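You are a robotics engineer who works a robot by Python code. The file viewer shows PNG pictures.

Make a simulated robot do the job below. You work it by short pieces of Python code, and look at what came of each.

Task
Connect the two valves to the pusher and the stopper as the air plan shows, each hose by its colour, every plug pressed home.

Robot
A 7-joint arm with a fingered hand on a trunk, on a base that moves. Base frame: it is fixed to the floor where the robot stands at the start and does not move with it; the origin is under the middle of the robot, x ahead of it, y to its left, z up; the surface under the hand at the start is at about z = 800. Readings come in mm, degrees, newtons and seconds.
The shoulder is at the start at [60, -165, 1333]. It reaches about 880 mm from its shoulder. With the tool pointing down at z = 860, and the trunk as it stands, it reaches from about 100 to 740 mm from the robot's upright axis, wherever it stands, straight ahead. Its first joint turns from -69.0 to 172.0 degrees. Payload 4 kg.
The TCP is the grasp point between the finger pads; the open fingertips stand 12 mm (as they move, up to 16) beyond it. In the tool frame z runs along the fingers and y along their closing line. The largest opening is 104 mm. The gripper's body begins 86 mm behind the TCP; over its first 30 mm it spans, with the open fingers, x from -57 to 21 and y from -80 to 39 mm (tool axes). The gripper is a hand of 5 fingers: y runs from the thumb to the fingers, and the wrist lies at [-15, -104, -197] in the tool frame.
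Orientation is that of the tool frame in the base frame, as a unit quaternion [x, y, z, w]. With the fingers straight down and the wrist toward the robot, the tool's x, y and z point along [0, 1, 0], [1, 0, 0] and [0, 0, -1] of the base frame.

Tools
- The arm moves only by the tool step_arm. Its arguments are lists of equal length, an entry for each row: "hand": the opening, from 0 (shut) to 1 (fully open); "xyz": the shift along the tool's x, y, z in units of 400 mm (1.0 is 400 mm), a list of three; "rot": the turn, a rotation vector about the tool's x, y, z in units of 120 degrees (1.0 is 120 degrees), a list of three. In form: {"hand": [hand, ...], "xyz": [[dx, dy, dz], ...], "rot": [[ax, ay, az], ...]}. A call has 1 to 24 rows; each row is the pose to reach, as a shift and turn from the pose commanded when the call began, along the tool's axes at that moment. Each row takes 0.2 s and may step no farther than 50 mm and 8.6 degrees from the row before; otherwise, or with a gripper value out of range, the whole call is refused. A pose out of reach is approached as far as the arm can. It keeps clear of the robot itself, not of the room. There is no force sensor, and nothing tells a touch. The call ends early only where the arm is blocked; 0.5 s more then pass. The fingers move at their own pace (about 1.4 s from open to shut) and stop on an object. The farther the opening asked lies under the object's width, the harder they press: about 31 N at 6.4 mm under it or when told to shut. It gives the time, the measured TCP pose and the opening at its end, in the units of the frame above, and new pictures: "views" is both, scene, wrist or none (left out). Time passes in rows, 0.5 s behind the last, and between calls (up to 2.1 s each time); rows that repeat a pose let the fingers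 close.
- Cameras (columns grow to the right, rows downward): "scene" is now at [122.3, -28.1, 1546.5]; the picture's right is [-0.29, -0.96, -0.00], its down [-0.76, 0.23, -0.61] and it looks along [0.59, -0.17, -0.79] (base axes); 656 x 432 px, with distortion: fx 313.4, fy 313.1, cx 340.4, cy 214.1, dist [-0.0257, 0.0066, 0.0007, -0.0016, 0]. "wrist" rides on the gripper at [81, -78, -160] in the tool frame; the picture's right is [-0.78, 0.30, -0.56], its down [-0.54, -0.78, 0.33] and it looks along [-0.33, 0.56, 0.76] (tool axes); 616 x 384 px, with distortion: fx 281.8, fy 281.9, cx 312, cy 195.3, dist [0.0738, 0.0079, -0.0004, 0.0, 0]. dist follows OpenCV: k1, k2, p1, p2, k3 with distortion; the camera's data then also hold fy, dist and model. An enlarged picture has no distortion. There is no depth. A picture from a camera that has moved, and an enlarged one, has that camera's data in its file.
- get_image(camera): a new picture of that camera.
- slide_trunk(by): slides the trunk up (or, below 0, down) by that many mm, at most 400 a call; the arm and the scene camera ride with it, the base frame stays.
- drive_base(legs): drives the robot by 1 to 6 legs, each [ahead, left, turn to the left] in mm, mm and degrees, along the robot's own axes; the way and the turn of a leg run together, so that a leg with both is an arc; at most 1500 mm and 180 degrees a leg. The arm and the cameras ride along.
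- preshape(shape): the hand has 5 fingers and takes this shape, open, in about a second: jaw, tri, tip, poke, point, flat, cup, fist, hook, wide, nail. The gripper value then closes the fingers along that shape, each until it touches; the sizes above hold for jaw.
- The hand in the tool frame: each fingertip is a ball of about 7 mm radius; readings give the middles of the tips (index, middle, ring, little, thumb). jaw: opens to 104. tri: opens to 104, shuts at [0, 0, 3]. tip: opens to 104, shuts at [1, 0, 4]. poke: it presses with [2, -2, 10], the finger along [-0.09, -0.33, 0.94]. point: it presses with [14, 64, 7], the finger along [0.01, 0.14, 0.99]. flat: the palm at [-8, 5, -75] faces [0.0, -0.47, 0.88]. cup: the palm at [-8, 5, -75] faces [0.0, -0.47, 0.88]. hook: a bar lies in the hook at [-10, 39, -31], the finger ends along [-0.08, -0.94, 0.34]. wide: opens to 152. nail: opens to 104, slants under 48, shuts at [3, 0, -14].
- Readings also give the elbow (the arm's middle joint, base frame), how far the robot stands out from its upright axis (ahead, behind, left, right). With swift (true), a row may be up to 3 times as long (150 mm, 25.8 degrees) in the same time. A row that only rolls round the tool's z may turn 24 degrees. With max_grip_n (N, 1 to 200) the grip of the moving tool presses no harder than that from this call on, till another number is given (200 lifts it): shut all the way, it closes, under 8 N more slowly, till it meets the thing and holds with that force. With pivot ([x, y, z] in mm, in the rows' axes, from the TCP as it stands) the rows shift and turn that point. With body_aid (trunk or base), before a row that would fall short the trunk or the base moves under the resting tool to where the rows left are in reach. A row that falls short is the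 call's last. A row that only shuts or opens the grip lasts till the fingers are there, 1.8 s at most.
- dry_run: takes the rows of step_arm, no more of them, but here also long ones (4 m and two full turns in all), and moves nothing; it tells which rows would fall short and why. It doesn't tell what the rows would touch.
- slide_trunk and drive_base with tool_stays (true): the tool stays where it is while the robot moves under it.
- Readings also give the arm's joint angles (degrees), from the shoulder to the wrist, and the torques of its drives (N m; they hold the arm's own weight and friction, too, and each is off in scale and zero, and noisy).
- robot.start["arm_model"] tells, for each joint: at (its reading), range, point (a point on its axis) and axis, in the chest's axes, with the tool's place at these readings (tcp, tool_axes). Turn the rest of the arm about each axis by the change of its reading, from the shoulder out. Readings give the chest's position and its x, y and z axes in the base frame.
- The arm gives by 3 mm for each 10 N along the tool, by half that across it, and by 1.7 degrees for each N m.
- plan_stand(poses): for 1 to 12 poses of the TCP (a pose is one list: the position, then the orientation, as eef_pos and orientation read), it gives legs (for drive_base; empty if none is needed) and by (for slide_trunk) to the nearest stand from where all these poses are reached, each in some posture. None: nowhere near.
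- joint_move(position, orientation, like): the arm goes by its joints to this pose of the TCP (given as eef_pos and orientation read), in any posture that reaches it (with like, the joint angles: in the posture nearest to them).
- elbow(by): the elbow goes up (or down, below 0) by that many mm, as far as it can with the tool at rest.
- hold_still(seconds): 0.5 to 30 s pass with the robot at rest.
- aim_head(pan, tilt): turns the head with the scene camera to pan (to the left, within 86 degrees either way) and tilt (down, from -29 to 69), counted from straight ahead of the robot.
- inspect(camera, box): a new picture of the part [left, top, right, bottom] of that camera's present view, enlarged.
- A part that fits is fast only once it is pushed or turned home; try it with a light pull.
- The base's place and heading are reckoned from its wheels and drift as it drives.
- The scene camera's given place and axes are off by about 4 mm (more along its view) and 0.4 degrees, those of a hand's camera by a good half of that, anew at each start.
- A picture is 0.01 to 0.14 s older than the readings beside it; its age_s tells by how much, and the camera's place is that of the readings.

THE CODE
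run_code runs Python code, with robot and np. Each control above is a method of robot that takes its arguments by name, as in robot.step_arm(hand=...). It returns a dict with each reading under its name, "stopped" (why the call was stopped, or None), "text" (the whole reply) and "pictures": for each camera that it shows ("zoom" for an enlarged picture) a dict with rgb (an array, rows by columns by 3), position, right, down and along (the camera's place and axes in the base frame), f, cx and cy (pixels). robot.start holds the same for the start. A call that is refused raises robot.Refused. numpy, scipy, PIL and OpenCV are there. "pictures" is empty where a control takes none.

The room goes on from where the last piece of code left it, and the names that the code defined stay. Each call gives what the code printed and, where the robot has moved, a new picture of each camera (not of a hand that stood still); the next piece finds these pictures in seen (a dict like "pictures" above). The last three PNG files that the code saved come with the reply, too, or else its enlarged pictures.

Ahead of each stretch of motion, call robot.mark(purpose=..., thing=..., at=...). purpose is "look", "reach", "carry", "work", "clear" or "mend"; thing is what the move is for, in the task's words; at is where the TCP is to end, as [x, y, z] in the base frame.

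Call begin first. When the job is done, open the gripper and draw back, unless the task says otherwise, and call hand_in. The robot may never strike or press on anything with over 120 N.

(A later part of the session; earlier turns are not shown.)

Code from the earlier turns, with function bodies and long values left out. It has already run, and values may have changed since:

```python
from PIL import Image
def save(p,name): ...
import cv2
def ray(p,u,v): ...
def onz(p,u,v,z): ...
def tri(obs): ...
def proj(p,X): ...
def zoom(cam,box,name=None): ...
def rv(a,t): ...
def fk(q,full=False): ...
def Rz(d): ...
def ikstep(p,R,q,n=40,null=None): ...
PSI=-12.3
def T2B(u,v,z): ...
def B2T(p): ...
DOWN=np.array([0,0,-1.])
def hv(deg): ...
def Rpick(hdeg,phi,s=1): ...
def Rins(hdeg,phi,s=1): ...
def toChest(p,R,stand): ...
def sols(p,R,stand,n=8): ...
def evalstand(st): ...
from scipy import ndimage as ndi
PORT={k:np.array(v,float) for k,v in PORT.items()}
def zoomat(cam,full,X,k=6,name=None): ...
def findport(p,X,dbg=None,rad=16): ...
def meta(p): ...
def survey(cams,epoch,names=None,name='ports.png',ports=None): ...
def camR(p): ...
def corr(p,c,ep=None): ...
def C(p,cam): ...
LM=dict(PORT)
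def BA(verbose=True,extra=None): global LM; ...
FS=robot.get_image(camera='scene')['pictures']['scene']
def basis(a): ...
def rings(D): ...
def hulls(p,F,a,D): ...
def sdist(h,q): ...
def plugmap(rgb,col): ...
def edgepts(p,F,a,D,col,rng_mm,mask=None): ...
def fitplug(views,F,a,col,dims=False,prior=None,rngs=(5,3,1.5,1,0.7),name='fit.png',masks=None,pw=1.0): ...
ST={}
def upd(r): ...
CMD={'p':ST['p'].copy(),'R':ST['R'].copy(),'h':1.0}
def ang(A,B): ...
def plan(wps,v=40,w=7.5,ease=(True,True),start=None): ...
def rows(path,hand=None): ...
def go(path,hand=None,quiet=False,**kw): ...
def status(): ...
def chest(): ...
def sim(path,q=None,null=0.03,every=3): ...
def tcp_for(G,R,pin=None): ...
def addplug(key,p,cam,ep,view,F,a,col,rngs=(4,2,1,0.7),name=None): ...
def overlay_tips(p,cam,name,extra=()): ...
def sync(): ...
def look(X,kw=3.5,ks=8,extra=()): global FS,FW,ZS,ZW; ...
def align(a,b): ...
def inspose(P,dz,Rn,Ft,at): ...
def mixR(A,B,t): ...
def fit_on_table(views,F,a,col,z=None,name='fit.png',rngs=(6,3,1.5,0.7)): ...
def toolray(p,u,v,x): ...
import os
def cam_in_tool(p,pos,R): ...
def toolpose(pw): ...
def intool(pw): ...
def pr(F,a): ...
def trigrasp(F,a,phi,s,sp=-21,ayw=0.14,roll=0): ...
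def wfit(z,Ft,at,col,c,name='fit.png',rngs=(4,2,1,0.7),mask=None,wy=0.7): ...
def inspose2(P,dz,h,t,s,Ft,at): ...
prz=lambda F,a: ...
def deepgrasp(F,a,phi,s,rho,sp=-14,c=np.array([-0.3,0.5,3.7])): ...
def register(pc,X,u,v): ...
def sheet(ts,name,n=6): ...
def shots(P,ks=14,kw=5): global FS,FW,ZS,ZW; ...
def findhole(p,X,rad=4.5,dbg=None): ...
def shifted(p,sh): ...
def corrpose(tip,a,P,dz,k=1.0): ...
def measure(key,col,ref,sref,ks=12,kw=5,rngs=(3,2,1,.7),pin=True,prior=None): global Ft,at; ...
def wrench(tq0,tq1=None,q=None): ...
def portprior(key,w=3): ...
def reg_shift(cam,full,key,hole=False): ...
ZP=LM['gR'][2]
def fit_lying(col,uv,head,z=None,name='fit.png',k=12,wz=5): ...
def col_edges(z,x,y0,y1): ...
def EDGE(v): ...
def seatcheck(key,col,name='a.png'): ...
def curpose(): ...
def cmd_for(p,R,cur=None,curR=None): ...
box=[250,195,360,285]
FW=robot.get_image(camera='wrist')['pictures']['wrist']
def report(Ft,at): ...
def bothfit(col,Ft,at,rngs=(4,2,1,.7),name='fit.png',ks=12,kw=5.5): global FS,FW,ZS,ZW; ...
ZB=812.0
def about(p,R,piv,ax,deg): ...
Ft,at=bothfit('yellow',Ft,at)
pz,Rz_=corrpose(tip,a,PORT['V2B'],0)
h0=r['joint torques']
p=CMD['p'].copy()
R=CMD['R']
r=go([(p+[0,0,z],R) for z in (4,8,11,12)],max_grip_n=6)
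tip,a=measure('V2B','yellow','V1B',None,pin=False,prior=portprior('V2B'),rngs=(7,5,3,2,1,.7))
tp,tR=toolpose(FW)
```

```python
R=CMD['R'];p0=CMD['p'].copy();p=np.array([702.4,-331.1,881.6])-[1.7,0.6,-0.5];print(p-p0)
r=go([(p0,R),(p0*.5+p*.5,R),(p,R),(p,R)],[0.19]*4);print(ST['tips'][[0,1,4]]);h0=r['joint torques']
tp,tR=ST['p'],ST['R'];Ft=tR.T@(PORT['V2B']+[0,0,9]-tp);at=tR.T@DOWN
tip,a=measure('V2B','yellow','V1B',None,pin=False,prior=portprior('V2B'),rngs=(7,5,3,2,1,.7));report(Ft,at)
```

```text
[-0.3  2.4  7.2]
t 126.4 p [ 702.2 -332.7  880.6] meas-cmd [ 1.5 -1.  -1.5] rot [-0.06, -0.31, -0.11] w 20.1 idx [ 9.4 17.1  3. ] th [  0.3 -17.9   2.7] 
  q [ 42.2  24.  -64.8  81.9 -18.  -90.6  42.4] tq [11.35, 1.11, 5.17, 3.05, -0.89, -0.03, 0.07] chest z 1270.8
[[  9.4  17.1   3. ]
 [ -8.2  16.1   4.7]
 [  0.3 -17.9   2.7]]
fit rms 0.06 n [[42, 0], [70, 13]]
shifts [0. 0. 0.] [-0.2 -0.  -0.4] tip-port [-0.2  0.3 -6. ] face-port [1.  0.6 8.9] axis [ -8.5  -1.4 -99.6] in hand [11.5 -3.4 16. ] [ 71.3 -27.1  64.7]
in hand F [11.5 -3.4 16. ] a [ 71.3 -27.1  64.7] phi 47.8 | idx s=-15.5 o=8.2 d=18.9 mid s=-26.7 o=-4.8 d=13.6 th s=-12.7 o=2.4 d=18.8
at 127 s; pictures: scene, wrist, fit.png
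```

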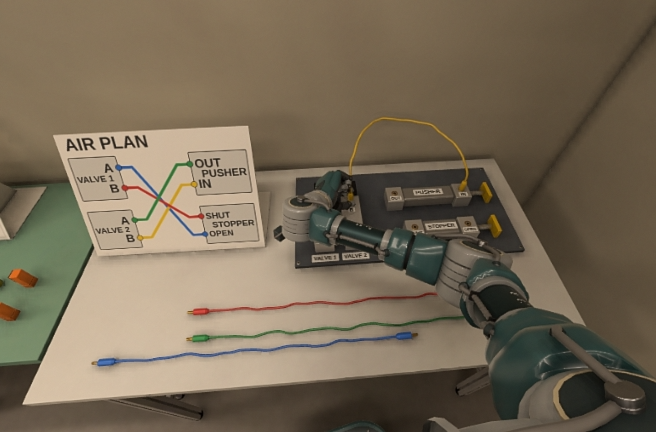

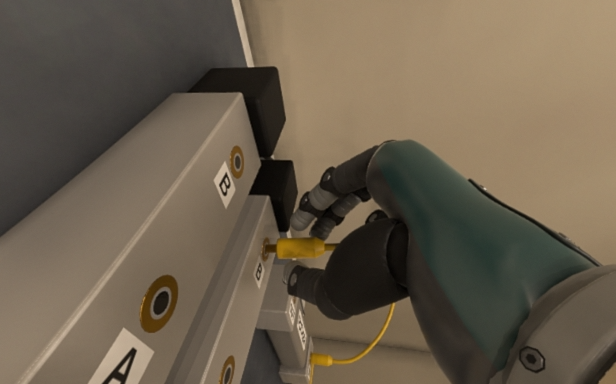

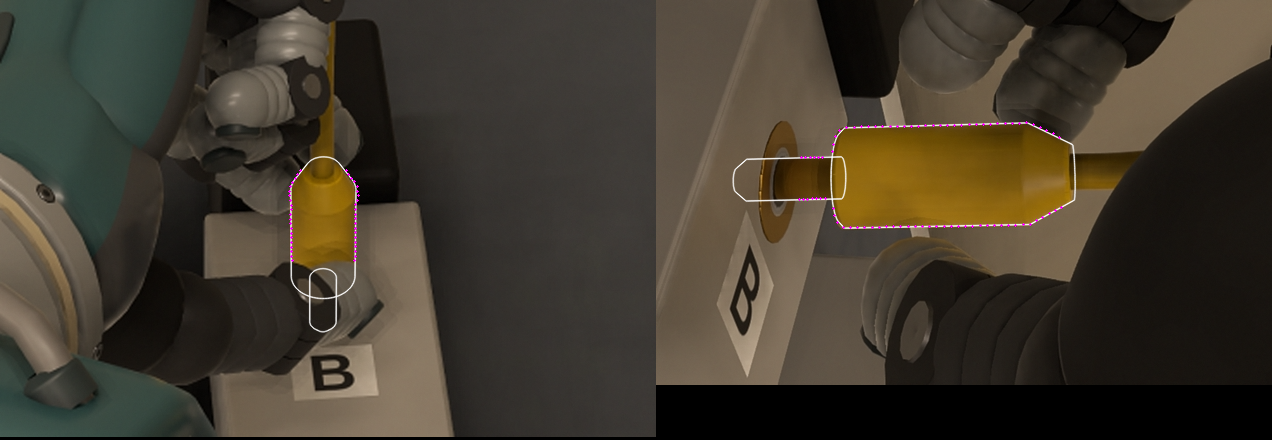

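```python
tp,tR=toolpose(FW)
def regrip_pose(key,face,h,t,s,sp=-17.5,c=np.array([-0.3,-0.5,3.7]),out=1.8,ay=-0.02):
    at=np.array([s*np.sin(np.radians(t)),ay,np.cos(np.radians(t))]);at/=np.linalg.norm(at)
    n=np.array([-s*np.cos(np.radians(t)),0,np.sin(np.radians(t))])
    R=Rins(h+PSI,t,s)@align(at,np.array([at[0],0,at[2]]))
    Ft=c+out*n-sp*at
    return PORT[key]+[0,0,face]-R@Ft,R,Ft,at
pr_,Rr,Ft,at=regrip_pose('V2B',8.9,-80,46,1)
shw=reg_shift('wrist',FW,'V1B');cur=tp+shw
p=CMD['p']+(pr_-cur);print(B2T(pr_-cur),ang(Rr,CMD['R']))
R0=CMD['R'];p0=CMD['p'].copy()
r=go([(p0*.5+p*.5,mixR(R0,Rr,.5)),(p,Rr),(p,Rr)],[0.19,0.19,0.0],max_grip_n=8);print(ST['tips'][[0,1,4]]);wrench(h0)
tip,a=measure('V2B','yellow','V1B',None,pin=False,prior=portprior('V2B'),rngs=(5,3,2,1,.7));report(Ft,at)
```

```text
[-0.4  0.1  0.3] 9.636693547788402
t 128.7 p [ 702.1 -332.3  881. ] meas-cmd [ 1.8 -0.8 -1.4] rot [0.04, -0.11, -0.25] w 8.0 idx [8.  8.2 4.5] th [  0.  -13.6   3.6] 
  q [ 44.8  23.4 -62.8  80.2  -8.3 -91.4  34.9] tq [12.01, 1.47, 5.24, 3.17, -0.93, 0.05, 0.0] chest z 1274.0
[[  8.    8.2   4.5]
 [ -7.1  11.2   3.7]
 [  0.  -13.6   3.6]]
force by hand (u,v,z) [ 0.48 -0.11  0.39] resid [ 0.27  0.22 -0.09  0.12  0.1   0.05 -0.06] | with moment [ 0.34 -0.73  1.  ] [0.17 0.14 0.17]
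fit rms 0.04 n [[29, 0], [38, 7]]
shifts [0. 0. 0.] [-0.6 -1.4  0.6] tip-port [ 0.3  0.1 -6.2] face-port [ 0.6 -0.2  8.7] axis [  -2.2    2.2 -100. ] in hand [11.  -1.  17.7] [73.6 -4.  67.6]
in hand F [11.  -1.  17.7] a [73.6 -4.  67.6] phi 47.4 | idx s=-11.5 o=7.7 d=11.6 mid s=-23.2 o=-1.9 d=11.4 th s=-17.1 o=2.9 d=13.6
at 129 s; pictures: scene, wrist, fit.png
```

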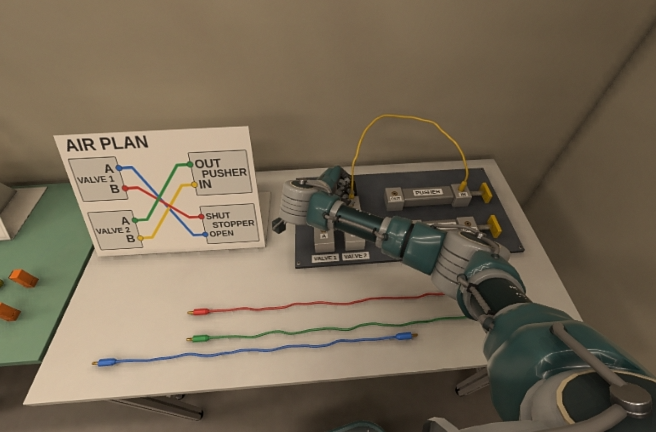

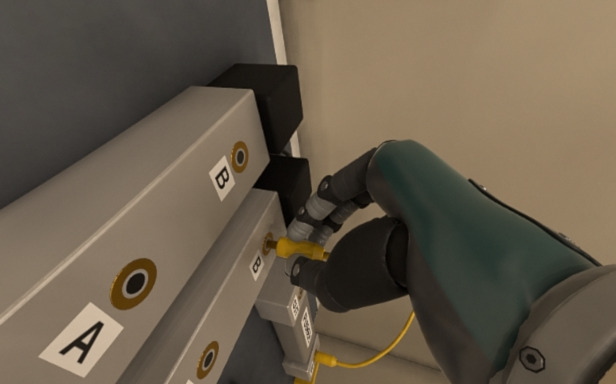

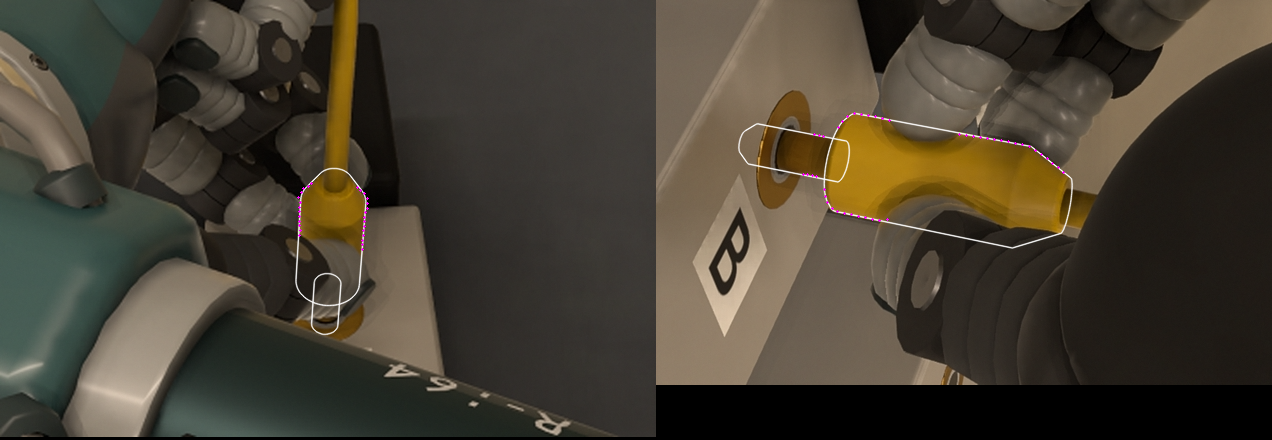

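```python
robot.mark(purpose='work',thing='press yellow plug into valve 2 B',at=[float(x) for x in CMD['p']+[0,0,-9]])
h0=r['joint torques']
def push(key,col,dz,grip,ref,sref=None,lat=(0,0),n=3):
    p=CMD['p'].copy();R=CMD['R'];d=T2B(lat[0],lat[1],dz)
    r=go([(p+d*k,R) for k in np.linspace(0,1,n+1)[1:]],max_grip_n=grip);wrench(h0);print(ST['tips'][[0,1,4]].tolist())
    tip,a=measure(key,col,ref,sref,pin=False,prior=portprior(key),rngs=(5,3,2,1,.7));report(Ft,at);return tip,a
tip,a=push('V2B','yellow',-7,12,'V1B',lat=(-0.5,0.3))
```

```text
t 130.3 p [ 702.6 -330.3  876.6] meas-cmd [2.7 0.8 1.2] rot [-0.11, -0.26, -0.18] w 7.0 idx [9.3 4.9 3.4] th [ -0.6 -12.    3.1] 
  q [ 44.5  23.  -62.8  79.4  -8.8 -90.9  35.3] tq [9.95, 1.17, 4.49, 2.01, -0.17, 0.06, 0.12] chest z 1274.1
force by hand (u,v,z) [-0.13 -0.02 -4.12] resid [ 0.3  -0.2   0.09 -0.41  0.05 -0.07  0.04] | with moment [ 1.85  1.32 -4.74] [-0.24  0.24 -0.47]
[[9.3, 4.9, 3.4], [-7.1, 11.2, 3.7], [-0.6, -12.0, 3.1]]
fit rms 0.07 n [[29, 0], [36, 0]]
shifts [0. 0. 0.] [-0.8 -0.9 -0.2] tip-port [-0.4 -0.1 -8.8] face-port [0.  0.  6.1] axis [  -2.7   -0.8 -100. ] in hand [ 9.3 -0.2 18.8] [71.6 -5.3 69.6]
in hand F [ 9.3 -0.2 18.8] a [71.6 -5.3 69.6] phi 45.8 | idx s=-10.9 o=11.0 d=11.9 mid s=-22.8 o=-0.6 d=10.3 th s=-17.3 o=4.4 d=13.4
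at 130 s; pictures: scene, wrist, fit.png
```

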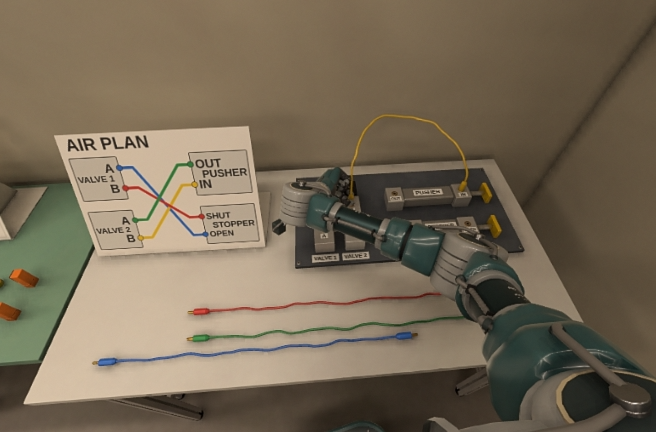

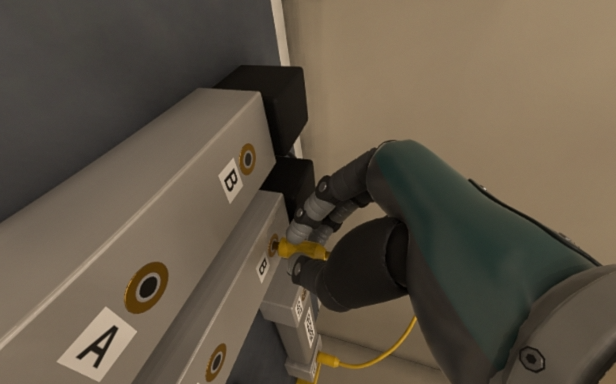

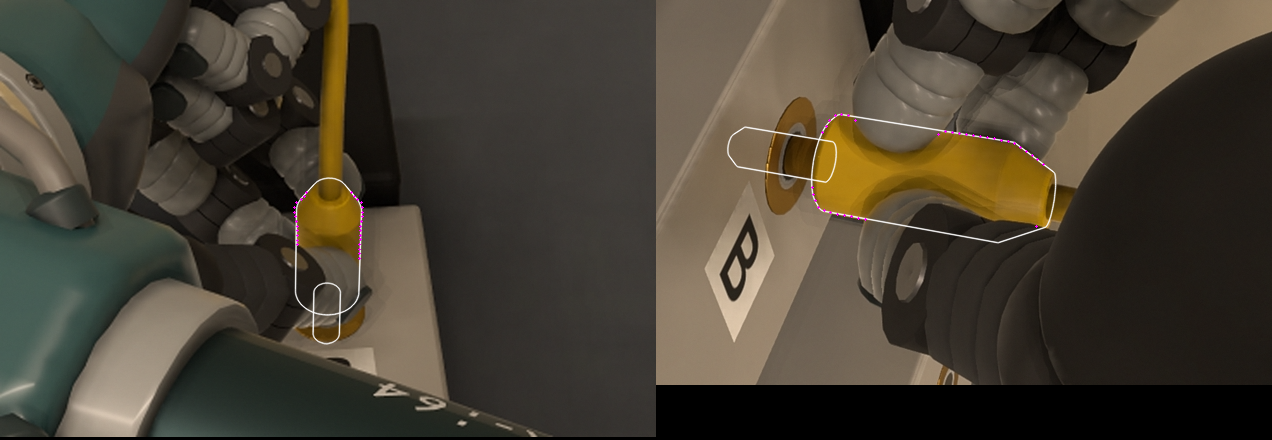

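```python
tip,a=push('V2B','yellow',-6,14,'V1B',lat=(0.3,-4.0))
```

```text
t 131.3 p [ 703.4 -330.9  874.7] meas-cmd [4.1 4.2 5.3] rot [-0.04, -0.55, -0.24] w 6.6 idx [7.9 4.5 3.4] th [ -1.1 -12.3   2.1] 
  q [ 44.2  23.1 -62.7  79.   -9.  -90.2  35.6] tq [7.15, 3.67, 4.0, 0.38, 0.27, -0.27, 0.19] chest z 1274.7
force by hand (u,v,z) [ 0.95 -3.35 -9.  ] resid [ 0.11  0.08  0.14  0.03  0.03 -0.06  0.12] | with moment [ 0.74 -3.53 -8.74] [ 0.12 -0.02 -0.07]
[[7.9, 4.5, 3.4], [-9.1, 11.0, 3.8], [-1.1, -12.3, 2.1]]
fit rms 0.06 n [[31, 0], [34, 0]]
shifts [0. 0. 0.] [-0.5 -0.2 -0.6] tip-port [ -0.2   0.2 -10.4] face-port [ 0.5 -0.2  4.5] axis [ -4.8   3.  -99.8] in hand [ 9.2 -0.8 17.1] [74.3 -7.  66.5]
in hand F [ 9.2 -0.8 17.1] a [74.3 -7.  66.5] phi 48.2 | idx s=-10.5 o=9.4 d=10.4 mid s=-23.3 o=-2.3 d=10.4 th s=-16.8 o=4.3 d=13.4
at 131 s; pictures: scene, wrist, fit.png
```

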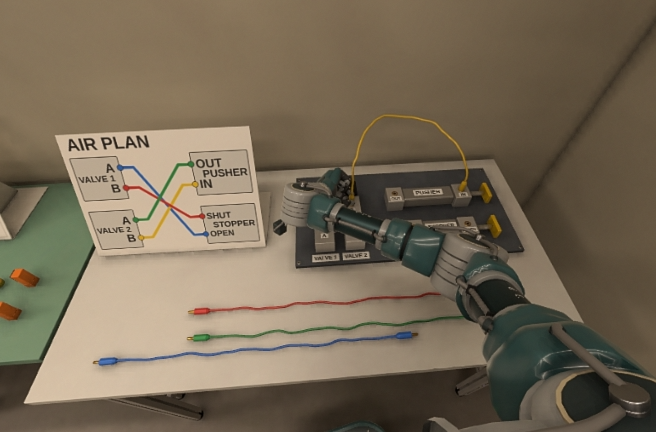

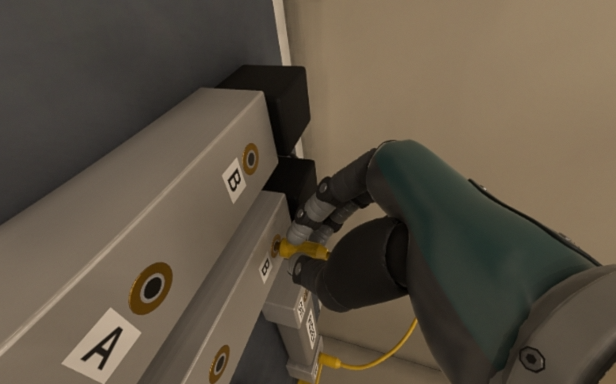

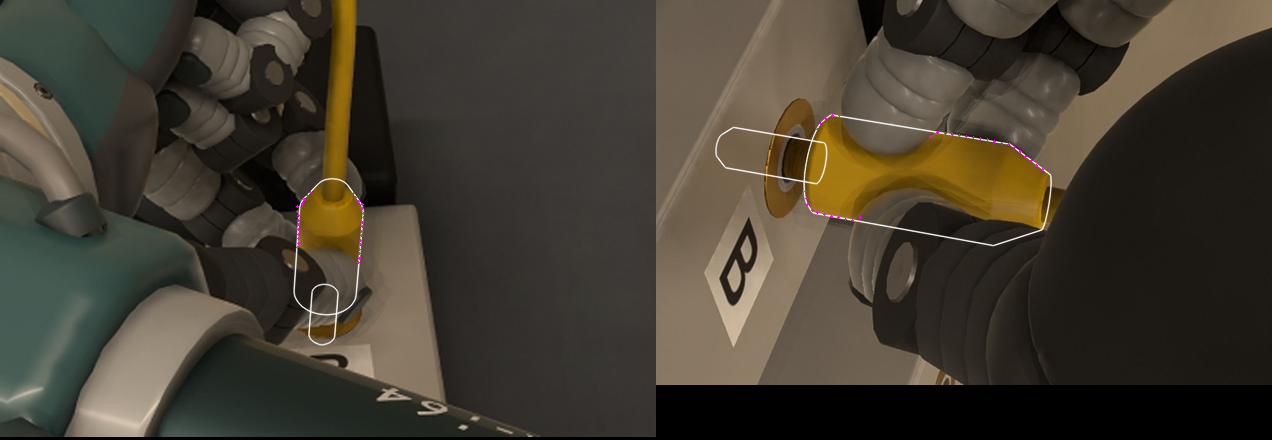

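```python
tip,a=push('V2B','yellow',-7,18,'V1B',lat=(-1.5,-1.0))
```

```text
t 132.1 p [ 701.6 -331.4  869.4] meas-cmd [4.  4.4 7. ] rot [0.13, -0.82, -0.04] w 6.1 idx [7.9 4.5 3.4] th [ -0.8 -10.5   2. ] 
  q [ 43.8  23.  -62.8  78.6  -9.3 -89.5  36.1] tq [5.7, 4.29, 3.24, -0.18, 0.5, -0.56, 0.19] chest z 1274.7
force by hand (u,v,z) [  0.    -4.5  -10.52] resid [-0.01  0.07 -0.27  0.09 -0.05 -0.06  0.14] | with moment [ -0.84  -4.67 -10.58] [ 0.05 -0.23 -0.  ]
[[7.9, 4.5, 3.4], [-10.3, 11.0, 3.8], [-0.8, -10.5, 2.0]]
fit rms 0.05 n [[31, 0], [22, 0]]
shifts [0. 0. 0.] [-0.3 -0.3 -0.2] tip-port [ -0.4   0.4 -15.2] face-port [ 0.1 -0.1 -0.3] axis [ -3.1   3.5 -99.9] in hand [ 8.5 -0.2 17.4] [74.3 -5.6 66.7]
in hand F [ 8.5 -0.2 17.4] a [74.3 -5.6 66.7] phi 48.1 | idx s=-10.0 o=10.0 d=10.8 mid s=-23.7 o=-2.5 d=10.1 th s=-16.6 o=5.2 d=12.4
at 132 s; pictures: scene, wrist, fit.png
```

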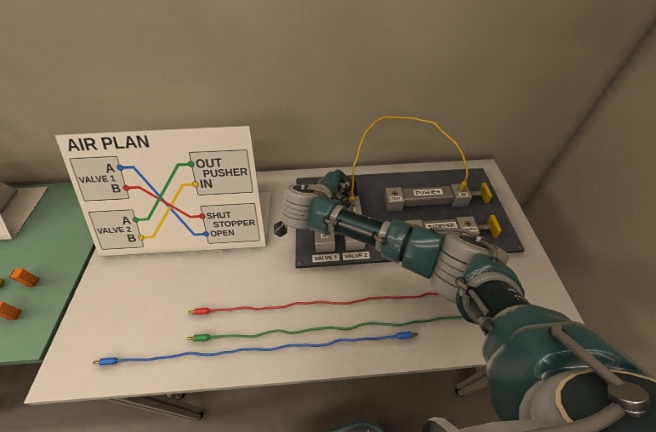

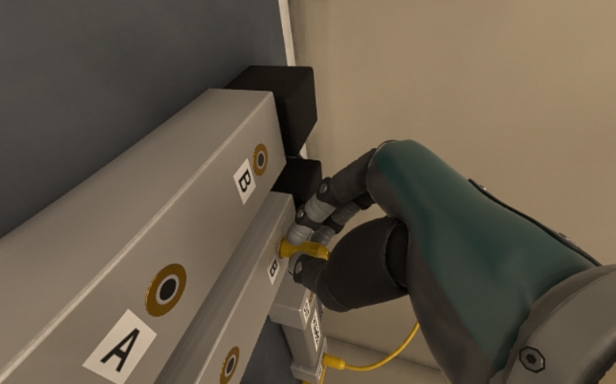

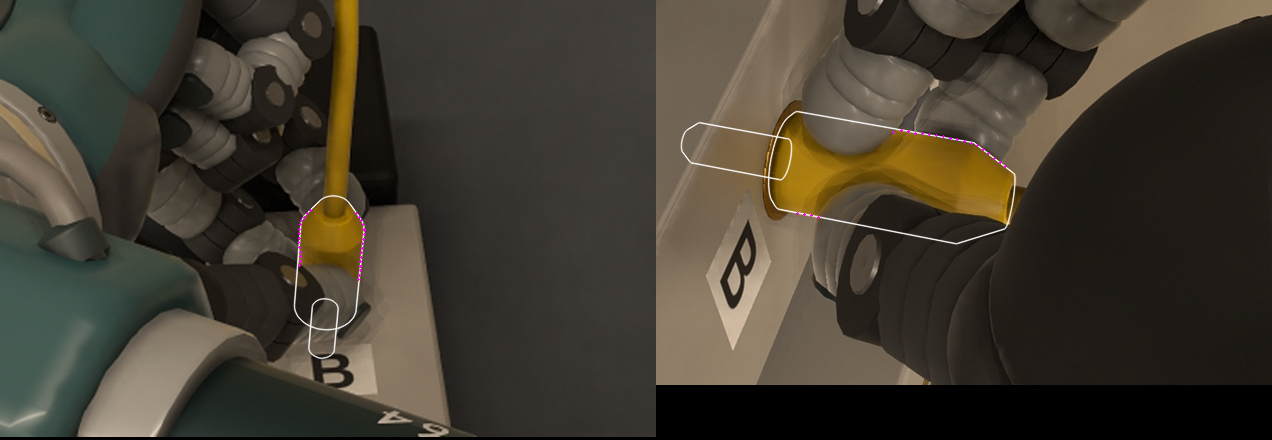

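```python
robot.mark(purpose='work',thing='light pull on yellow plug in valve 2 B',at=[float(x) for x in ST['p']+[0,0,2]])
p=CMD['p']+[2.3,5.2,0];R=CMD['R']
r=go([(p+[0,0,z],R) for z in (6,10.5,13)],max_grip_n=10);wrench(h0)
tip,a=measure('V2B','yellow','V1B',None,pin=False,prior=portprior('V2B'))
```

```text
t 133.0 p [ 701.4 -331.   871.2] meas-cmd [ 1.5 -0.4 -4.2] rot [0.08, 0.07, -0.23] w 6.3 idx [7.7 5.8 3.6] th [  0.7 -12.4   3.5] 
  q [ 44.   22.9 -62.6  79.3  -8.8 -90.6  35.3] tq [13.45, 2.87, 6.79, 3.22, -1.68, -0.59, -0.2] chest z 1274.6
force by hand (u,v,z) [-0.99 -2.38  4.22] resid [-0.32 -0.15  0.67  0.   -0.02  0.02 -0.04] | with moment [-0.87 -2.44  4.33] [0.03 0.06 0.01]
fit rms 0.07 n [[31, 0], [22, 0]]
shifts [0. 0. 0.] [ 0.1  0.2 -0.1] tip-port [ -0.1   0.2 -15. ] face-port [-0.  -0.1 -0.1] axis [  -0.1    2.1 -100. ] in hand [10.2  0.1 19.2] [73.1 -1.5 68.2]
at 133 s; pictures: scene, wrist, fit.png
```

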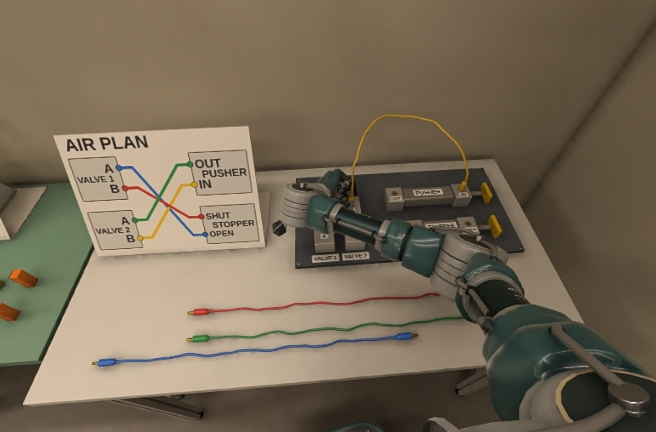

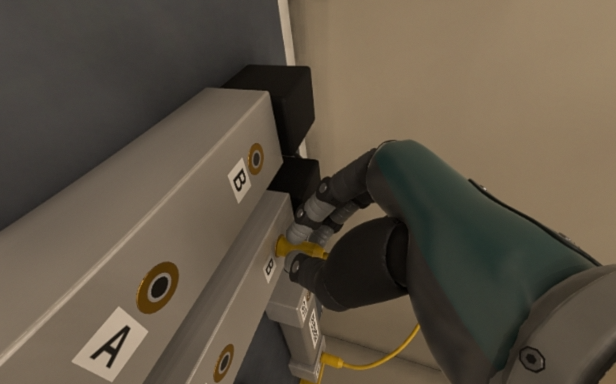

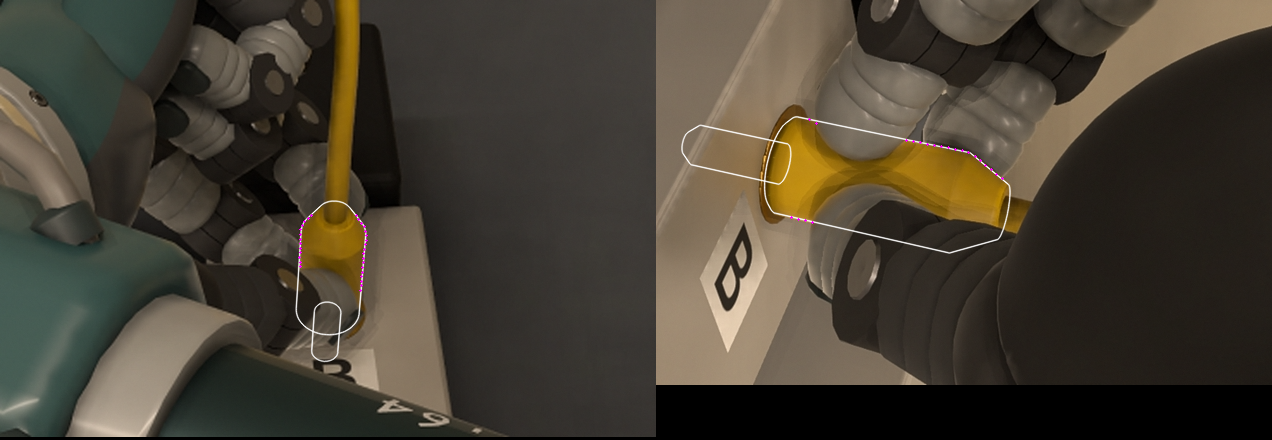

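```python
robot.mark(purpose='clear',thing='yellow plug in valve 2 B',at=[float(x) for x in ST['p']+T2B(-10,35,25)])
R=CMD['R'];p=CMD['p']+[0,0,-2.5]
r=go([(p,R),(p,R)],[0.0,0.25],quiet=True)
sync()
Fg=LM['gR'].copy();ag=hv(-102.3)
pg,Rg,Ft,at=trigrasp(Fg,ag,81,-1,sp=-19.5,ayw=0.0)
p0=CMD['p'];R0=CMD['R']
path=plan([(p0+T2B(-6,36,24),R0),(p0+T2B(-75,45,75),mixR(R0,Rg,.2)),(pg+T2B(60,130,140),mixR(R0,Rg,.8)),(pg+[0,0,50],Rg),(pg+[0,0,10],Rg)],v=44,w=7.5)
print(len(path),robot.dry_run(**rows(path[:24]))['text'])
robot.mark(purpose='reach',thing='green hose, right plug',at=[float(x) for x in pg])
r=go(path,0.24,max_grip_n=5);print(r['elbow'],ST['tips'][[0,1,4]])
look(pg,4,10,extra=[Fg-15*ag]);os.remove('s.png')
F1,a1=fitplug([C(ZW,'wrist')],Fg,ag,'green',rngs=(4,2,1,.7),prior=lambda F,a:[((F-13*a)[2]-ZP)*5,a[2]*30]);print(B2T(F1),B2T(a1)*100,B2T(Fg))
seatcheck('V2B','yellow');
```

```text
15 every row is in reach
fingertips at the last pose, as now bent (base frame): [[373.0, -528.0, 819.0], [369.0, -545.0, 821.0], [337.0, -545.0, 882.0], [333.0, -554.0, 888.0], [331.0, -528.0, 818.0]]
t 138.6 p [ 351.  -530.8  822.6] meas-cmd [-0.6  0.9  1.6] rot [0.13, 0.18, 0.1] w 26.0 idx [ 9.1 19.4  4.3] th [ -0.5 -21.    3.5] 
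  q [-19.2  94.9 -52.4 126.5 -25.5 -53.1 119. ] tq [2.03, 9.51, 2.76, 2.07, -0.38, -0.64, -0.04] chest z 1273.0
[155.9, -641.4, 1278.4] [[  9.1  19.4   4.3]
 [ -9.3  19.4   4.3]
 [ -0.5 -21.    3.5]]
fit rms 0.07 n [[59, 34]]
[ 458.  -460.5  806.8] [   0.7 -100.     0. ] [ 456.6 -460.3  806.8]
fit rms 0.07 n [[35, 0]]
V2B face-port [ 0.  -0.1 -0.4] [  -0.5    2.4 -100. ]
at 139 s; pictures: scene, wrist, w.png, fit.png, a.png
```

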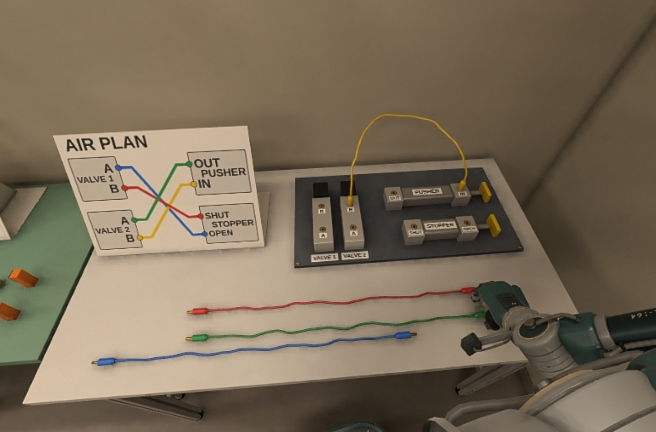

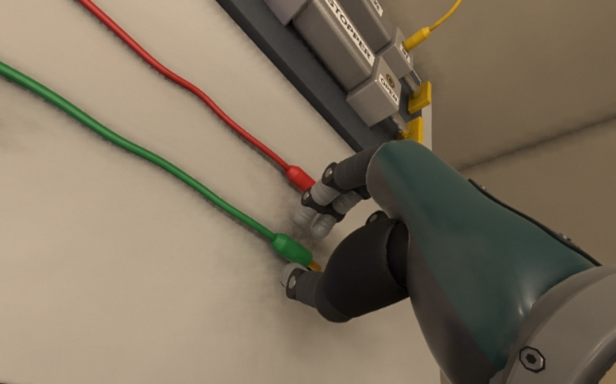

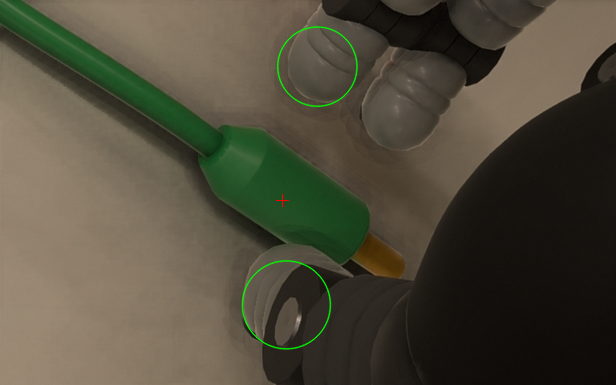

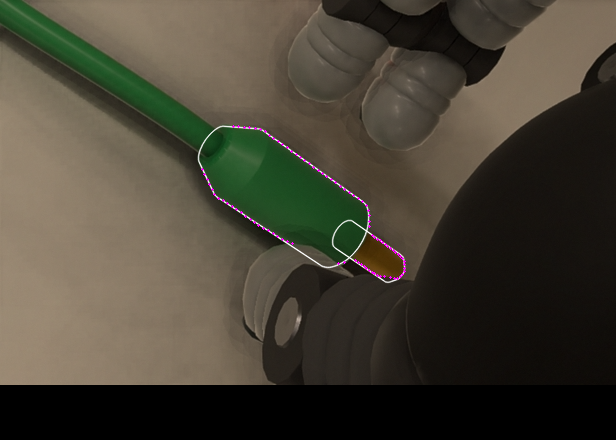

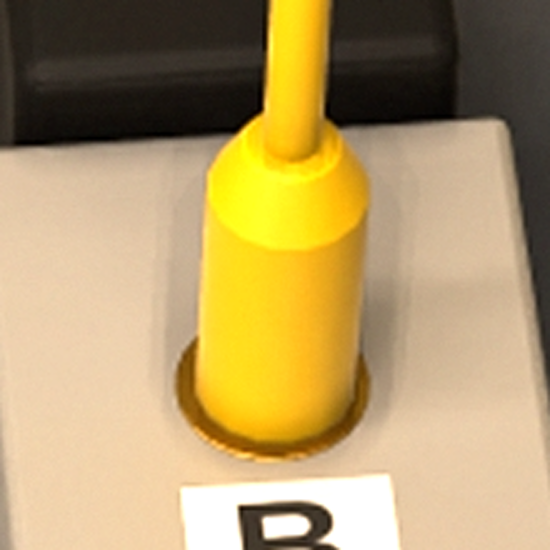

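```python
def pick(F,a,col,s,sp=-19.3):
    global Ft,at
    pg,Rg,Ft,at=trigrasp(F,a,81,s,sp=sp,ayw=0.0)
    p,_=cmd_for(pg,Rg);print('to go',B2T(p-CMD['p']))
    R0=CMD['R'];d=CMD['p']-p
    go([(p+d*[.3,.3,.55],mixR(R0,Rg,.7)),(p+[0,0,2],Rg),(p+[0,0,0.5],Rg)],quiet=True)
    r=go([(CMD['p'],Rg)],[0.0],max_grip_n=5);print(ST['tips'][[0,1,4]].tolist())
    Ft,at=wfit(zoom('wrist',box),Ft+[0,0,3],at,col,np.array([0,-1.,5]),name='a.png')
    return Rg
box=[250,195,360,285]
Fg=(Fg+F1)/2;ag=a1
Rg=pick(Fg,ag,'green',-1)
Fd=T2B(EDGE(-410)+2.5+15*np.cos(np.radians(85)),-425,ZB+7);ad=hv(-85+PSI)
pd,Rd,Ftd,atd=deepgrasp(Fd,ad,51,-1,-31,sp=-15)
print([B2T(pd+Rd@t) for t in np.array([[8.7,13.3,4],[-9,13.3,4],[-.5,-14.5,3.2]])],'cam',B2T(pd+Rd@np.array([86,-86,-171])),'wrist',B2T(pd+Rd@np.array([-15,-104,-197])))
p0=CMD['p']
path=plan([(p0+[0,0,18],Rg),(p0*.55+pd*.45+[0,0,62],mixR(Rg,Rd,.65)),(pd+[0,0,32],Rd),(pd+[0,0,16],Rd)],v=24,w=7)
print(len(path),robot.dry_run(**rows(path))['text'])
```

```text
to go [  1.3  -0.8 -11.9]
t 141.3 p [ 351.  -531.5  812.8] meas-cmd [-1.8  1.3  3.3] rot [0.07, 0.31, 0.19] w 6.0 idx [ 8.9 11.5  4.2] th [ -1.1 -12.2   3.1] 
  q [-19.2  93.5 -52.2 124.8 -25.8 -51.9 118.2] tq [1.71, 8.7, 2.58, 0.95, -0.25, -0.43, -0.03] chest z 1272.9
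[[8.9, 11.5, 4.2], [-8.7, 11.1, 3.7], [-1.1, -12.2, 3.1]]
fit rms 0.05 n [[49, 0]]
F [-13.   -1.6   8.8] a [-98.7  -2.1  16. ] phi 80.8 | idx s=-22.7 o=1.0 d=12.6 mid s=-5.4 o=4.3 d=13.3 th s=-12.5 o=3.7 d=11.5
[array([ 624.8, -402.1,  820.5]), array([ 620.3, -416.3,  830.1]), array([ 598.4, -411. ,  811.7])] cam [ 480.4 -243.8  844.3] wrist [ 427.4 -310.8  906.8]
11 every row is in reach
fingertips at the last pose, as now bent (base frame): [[523.0, -526.0, 836.0], [515.0, -539.0, 845.0], [473.0, -505.0, 888.0], [466.0, -509.0, 897.0], [498.0, -530.0, 830.0]]
at 141 s; pictures: scene, wrist, a.png
```

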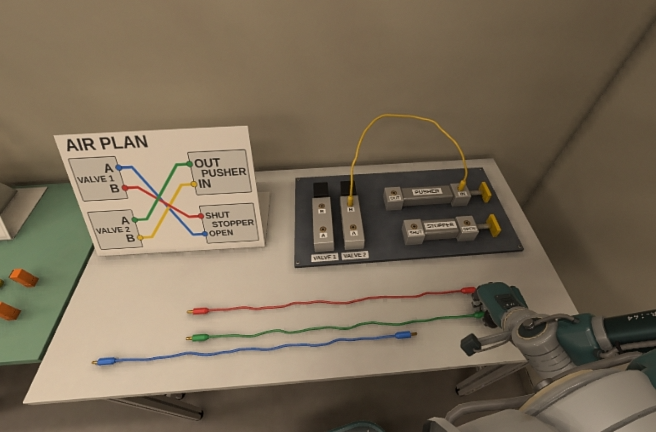

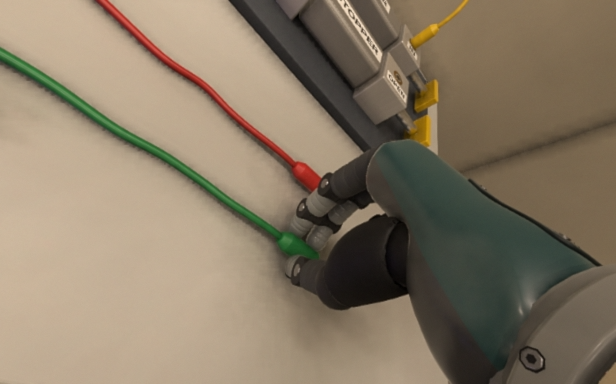

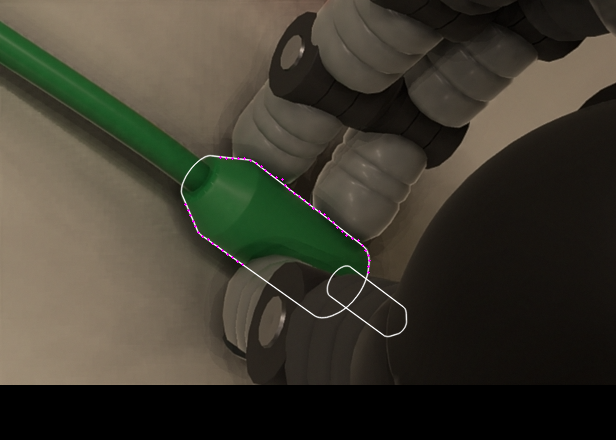

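```python
robot.mark(purpose='carry',thing='green hose, right plug, to the board edge to seat it deep in the fingers',at=[float(x) for x in pd])
r=go(path);print(ST['tips'][[0,1,4]].tolist(),r['elbow'])
Ft,at=bothfit('green',Ft,at)
```

```text
t 144.2 p [ 508.4 -528.8  836.7] meas-cmd [-0.2 -0.7 -0.3] rot [0.06, 0.27, 0.15] w 6.7 idx [ 8.9 11.5  4.2] th [ -1.1 -12.2   3.1] 
  q [ -1.9  58.7 -47.6 109.1 -42.8 -79.1  81.2] tq [3.38, 7.28, 4.92, 3.06, -0.84, -0.48, 0.05] chest z 1272.8
[[8.9, 11.5, 4.2], [-8.7, 11.1, 3.7], [-1.1, -12.2, 3.1]] [146.1, -583.1, 1084.0]
fit rms 0.06 n [[3, 0], [49, 0]]
in hand F [-12.3  -1.3   9.2] a [-97.2  -0.   23.4] phi 76.5 | idx s=-21.8 o=-0.1 d=12.8 mid s=-4.8 o=4.5 d=13.2 th s=-12.3 o=3.3 d=11.4
centre [ 611.8 -409.   833.2] axis [-13.5 -92.   36.8]
at 144 s; pictures: scene, wrist, fit.png
```

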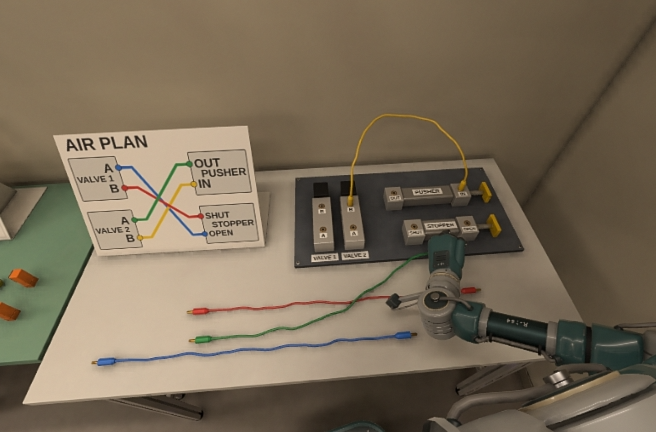

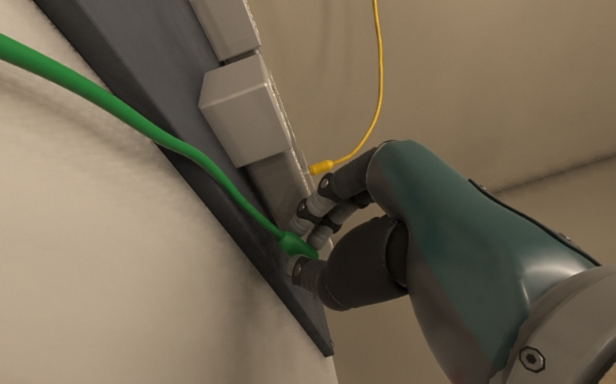

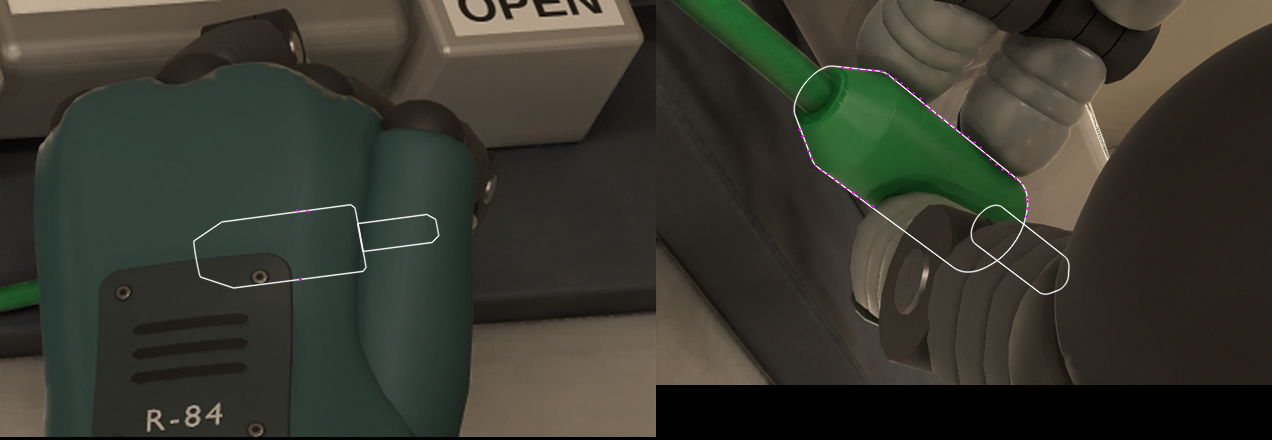

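```python
def edgeview(name='a.png',v0=-410):
    z=zoom('wrist',[200,170,380,330]);im=np.clip(z['rgb']*2.2,0,255).astype(np.uint8)
    for X in [T2B(EDGE(v),v,zz_) for v in v0+np.arange(-90,91,30) for zz_ in (ZB-0.5,800)]:
        u,v=proj(C(z,'wrist'),X);cv2.drawMarker(im,(int(round(u)),int(round(v))),(255,0,0),cv2.MARKER_CROSS,9,1)
    Image.fromarray(im).save(name)
edgeview()
h0=ST['r']['joint torques']
p=CMD['p'].copy()
r=go([(p+T2B(-0.3,v,z),Rd) for v,z in ((0,-4),(0.5,-9),(2,-13),(3.5,-16.5),(5,-18.5))],max_grip_n=4);wrench(h0);print(ST['tips'][[0,1,4]].tolist())
def wristfit(col,Ft,at,c=np.array([0,-1.,4.5]),rngs=(5,3,2,1,.7),name='fit.png'):
    global FW
    FW=robot.get_image(camera='wrist')['pictures']['wrist'];tp,tR=toolpose(FW)
    Ft,at=wfit(zoom('wrist',box),Ft,at,col,c,rngs=rngs,name=name)
    print('centre',B2T(tp+tR@(Ft-15*at)),'axis',B2T(tR@at)*100,'tips',[B2T(tp+tR@t) for t in ST['tips'][[0,1,4]]]);return Ft,at
Ft,at=wristfit('green',np.array([-11,-1,13.5]),np.array([-.78,0,.62]))
```

```text
t 145.4 p [ 510.2 -525.6  827.2] meas-cmd [ 0.8 -2.4  8.7] rot [-0.64, -0.48, -0.01] w 6.8 idx [ 9.  13.8  3.9] th [-1.7 -4.   1.5] 
  q [ -1.7  56.4 -48.1 106.2 -45.2 -78.9  82. ] tq [0.48, 3.19, -0.6, 2.35, 1.15, 2.32, 0.33] chest z 1272.4
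force by hand (u,v,z) [  4.29   5.16 -14.99] resid [ 0.29  1.01 -1.28 -0.01 -0.08  0.17 -0.07] | with moment [  3.14   3.39 -14.27] [0.19 0.06 0.69]
[[9.0, 13.8, 3.9], [-8.6, 7.1, 2.9], [-1.7, -4.0, 1.5]]
fit rms 0.04 n [[37, 0]]
F [-7.7  4.6 23.2] a [-66.3  17.8  72.7] phi 42.3 | idx s=-23.4 o=0.7 d=13.6 mid s=-13.7 o=14.3 d=15.2 th s=-21.2 o=10.2 d=11.3
centre [ 617.6 -410.9  820.9] axis [ 31.2 -95.   -2.4] tips [array([ 625.6, -399.6,  828.9]), array([ 614.8, -413.6,  835.7]), array([ 606.6, -408.1,  827. ])]
at 145 s; pictures: scene, wrist, a.png, fit.png
```

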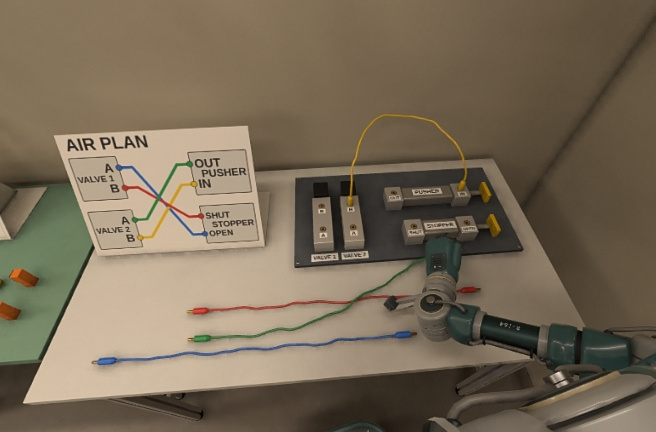

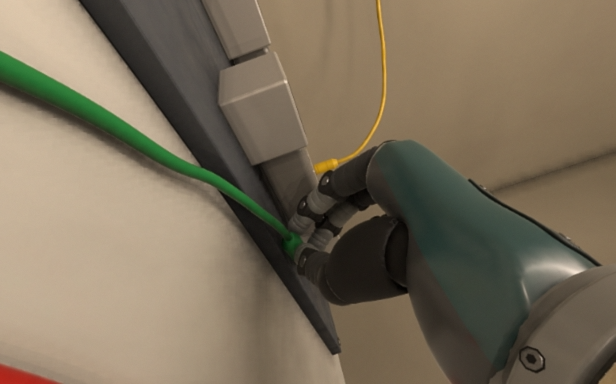

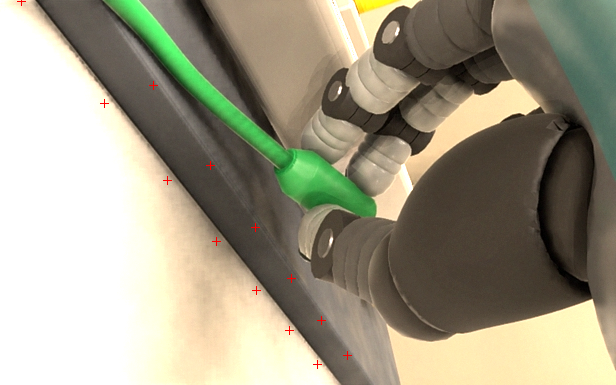

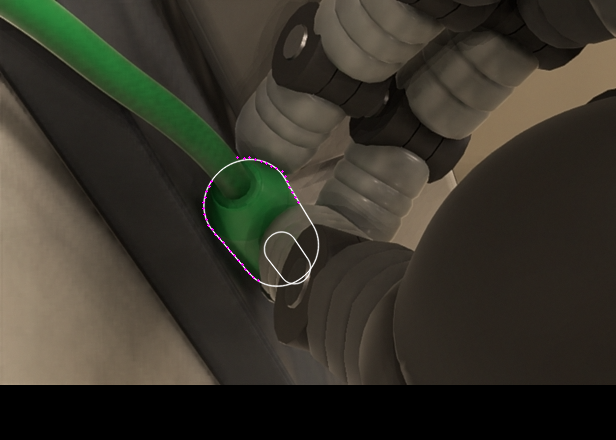

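```python
z=zoom('wrist',[180,150,360,360]);zc=C(z,'wrist');g=ndi.gaussian_filter(z['rgb'].astype(float).mean(2),0.8)
print(g.shape)
for v in (-350,-380,-410,-440,-470,-520):
    u0,v0=proj(zc,T2B(EDGE(v),v,800));u1,v1=proj(zc,T2B(EDGE(v),v,812))
    d=np.array([u1-u0,v1-v0]);ts=np.linspace(-.6,1.8,97);pts=np.array([u0,v0])+ts[:,None]*d
    pr1=ndi.map_coordinates(g,[pts[:,1],pts[:,0]],order=1);i=np.argmin(np.gradient(pr1)[:50])
    # scene ray plane of the bottom edge
    o,dd=ray(zc,*pts[i]);o=B2T(o);dd=B2T(dd);S=B2T(C(FS,'scene')['position']);E=np.array([EDGE(v),v,799.9])
    n=np.cross(E-S,[-0.0045,1,0]);X=o+dd*((S-o)@n)/(dd@n)
    print(v,'t %.2f'%ts[i],X,np.round(pr1[44:84:3]).astype(int))
Image.fromarray(np.clip(z['rgb']*2.2,0,255).astype(np.uint8)).save('a.png')
```

```text
(385, 616)
-350 t 0.20 [ 606.9 -348.5  803.1] [17 17 18 47 38 41 45 51 52 55 51 46 44 44]
-380 t 0.22 [ 606.9 -377.9  803.5] [18 19 21 21 21 21 21 20 21 15 16 19 19 20]
-410 t 0.22 [ 607.  -407.4  803.5] [18 19 19 21 21 22 22 22 21 16 18 15 13 18]
-440 t 0.22 [ 607.1 -436.8  803.5] [24 24 25 26 26 27 28 30 35 45 51 48 48 50]
-470 t 0.22 [ 607.3 -466.3  803.5] [27 28 28 29 31 32 33 35 41 51 55 54 53 53]
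-520 t 0.22 [ 607.5 -515.5  803.5] [31 32 33 33 34 36 37 39 45 56 60 60 61 60]
at 145 s; pictures: a.png
```

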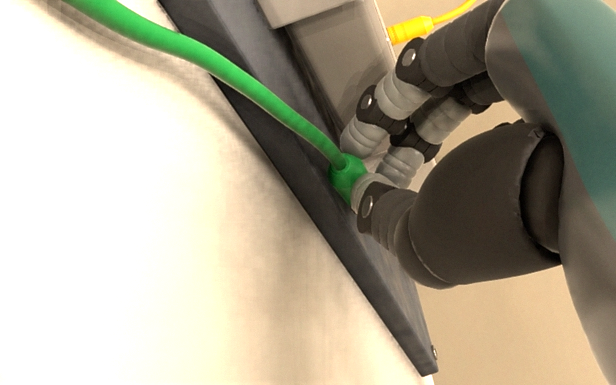

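```python
ZB=813.3
def EDGE(v): return 605.8+(-v-40)*0.0035
def dabpose(u,v,head,s,rho=-29,phi=51,sp=-17,dz=0):
    ad=hv(head+PSI);return deepgrasp(T2B(u,v,ZB+7+dz)+15*ad,ad,phi,s,rho,sp=sp)
robot.mark(purpose='mend',thing='green plug on the board edge (grip anew)',at=[float(x) for x in dabpose(609.5,-411,-82,-1)[0]])
off=np.array([-0.3,-0.7,0.3])
pa,Ra,_,_=dabpose(617,-411,-76,-1,dz=3.5)
print([B2T(pa+Ra@t) for t in np.array([[8.7,20,4],[-9,20,4],[-.5,-21,3.2]])])
p0=CMD['p'].copy();R0=CMD['R'];pu=ST['p']-off+[0,0,1]
r=go([(pu,R0),(pu,R0),(pu*.4+(pa-off)*.6+[0,0,1.5],mixR(R0,Ra,.7)),(pa-off,Ra),(pa-off,Ra)],[0.25]*5);wrench(h0)
Ft,at=wristfit('green',ST['R'].T@(T2B(622,-425,820.8)-ST['p']),ST['R'].T@hv(-72+PSI),c=np.array([0,0,6.]))
```

```text
[array([ 634.2, -397.6,  828.1]), array([ 632.3, -412.3,  837.8]), array([ 598. , -413.5,  813.8])]
t 146.7 p [ 513.6 -528.5  826.1] meas-cmd [-0.1 -0.7  0.5] rot [-0.12, 0.17, -0.18] w 25.3 idx [ 9.2 19.4  4.2] th [  0.1 -20.9   2.6] 
  q [ -2.   62.5 -50.2 107.5 -45.2 -70.3  84.4] tq [4.09, 7.76, 4.91, 2.69, -0.75, -0.73, 0.08] chest z 1273.5
force by hand (u,v,z) [ 0.97 -1.03 -0.27] resid [ 0.49  0.01 -0.35  0.14  0.08 -0.1   0.06] | with moment [ 1.02 -0.62  0.15] [ 0.02  0.09 -0.19]
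fit rms 0.06 n [[52, 6]]
F [-10.7   3.4  18.5] a [-74.8  16.7  64.3] phi 49.3 | idx s=-21.3 o=-2.1 d=20.0 mid s=-7.3 o=10.1 d=21.6 th s=-22.3 o=5.0 d=21.5
centre [ 619.7 -411.3  820.4] axis [ 39.3 -91.8   5.7] tips [array([ 633.9, -397.8,  827.7]), array([ 633.2, -412.7,  838.9]), array([ 597.9, -413. ,  814.4])]
at 147 s; pictures: scene, wrist, fit.png
```

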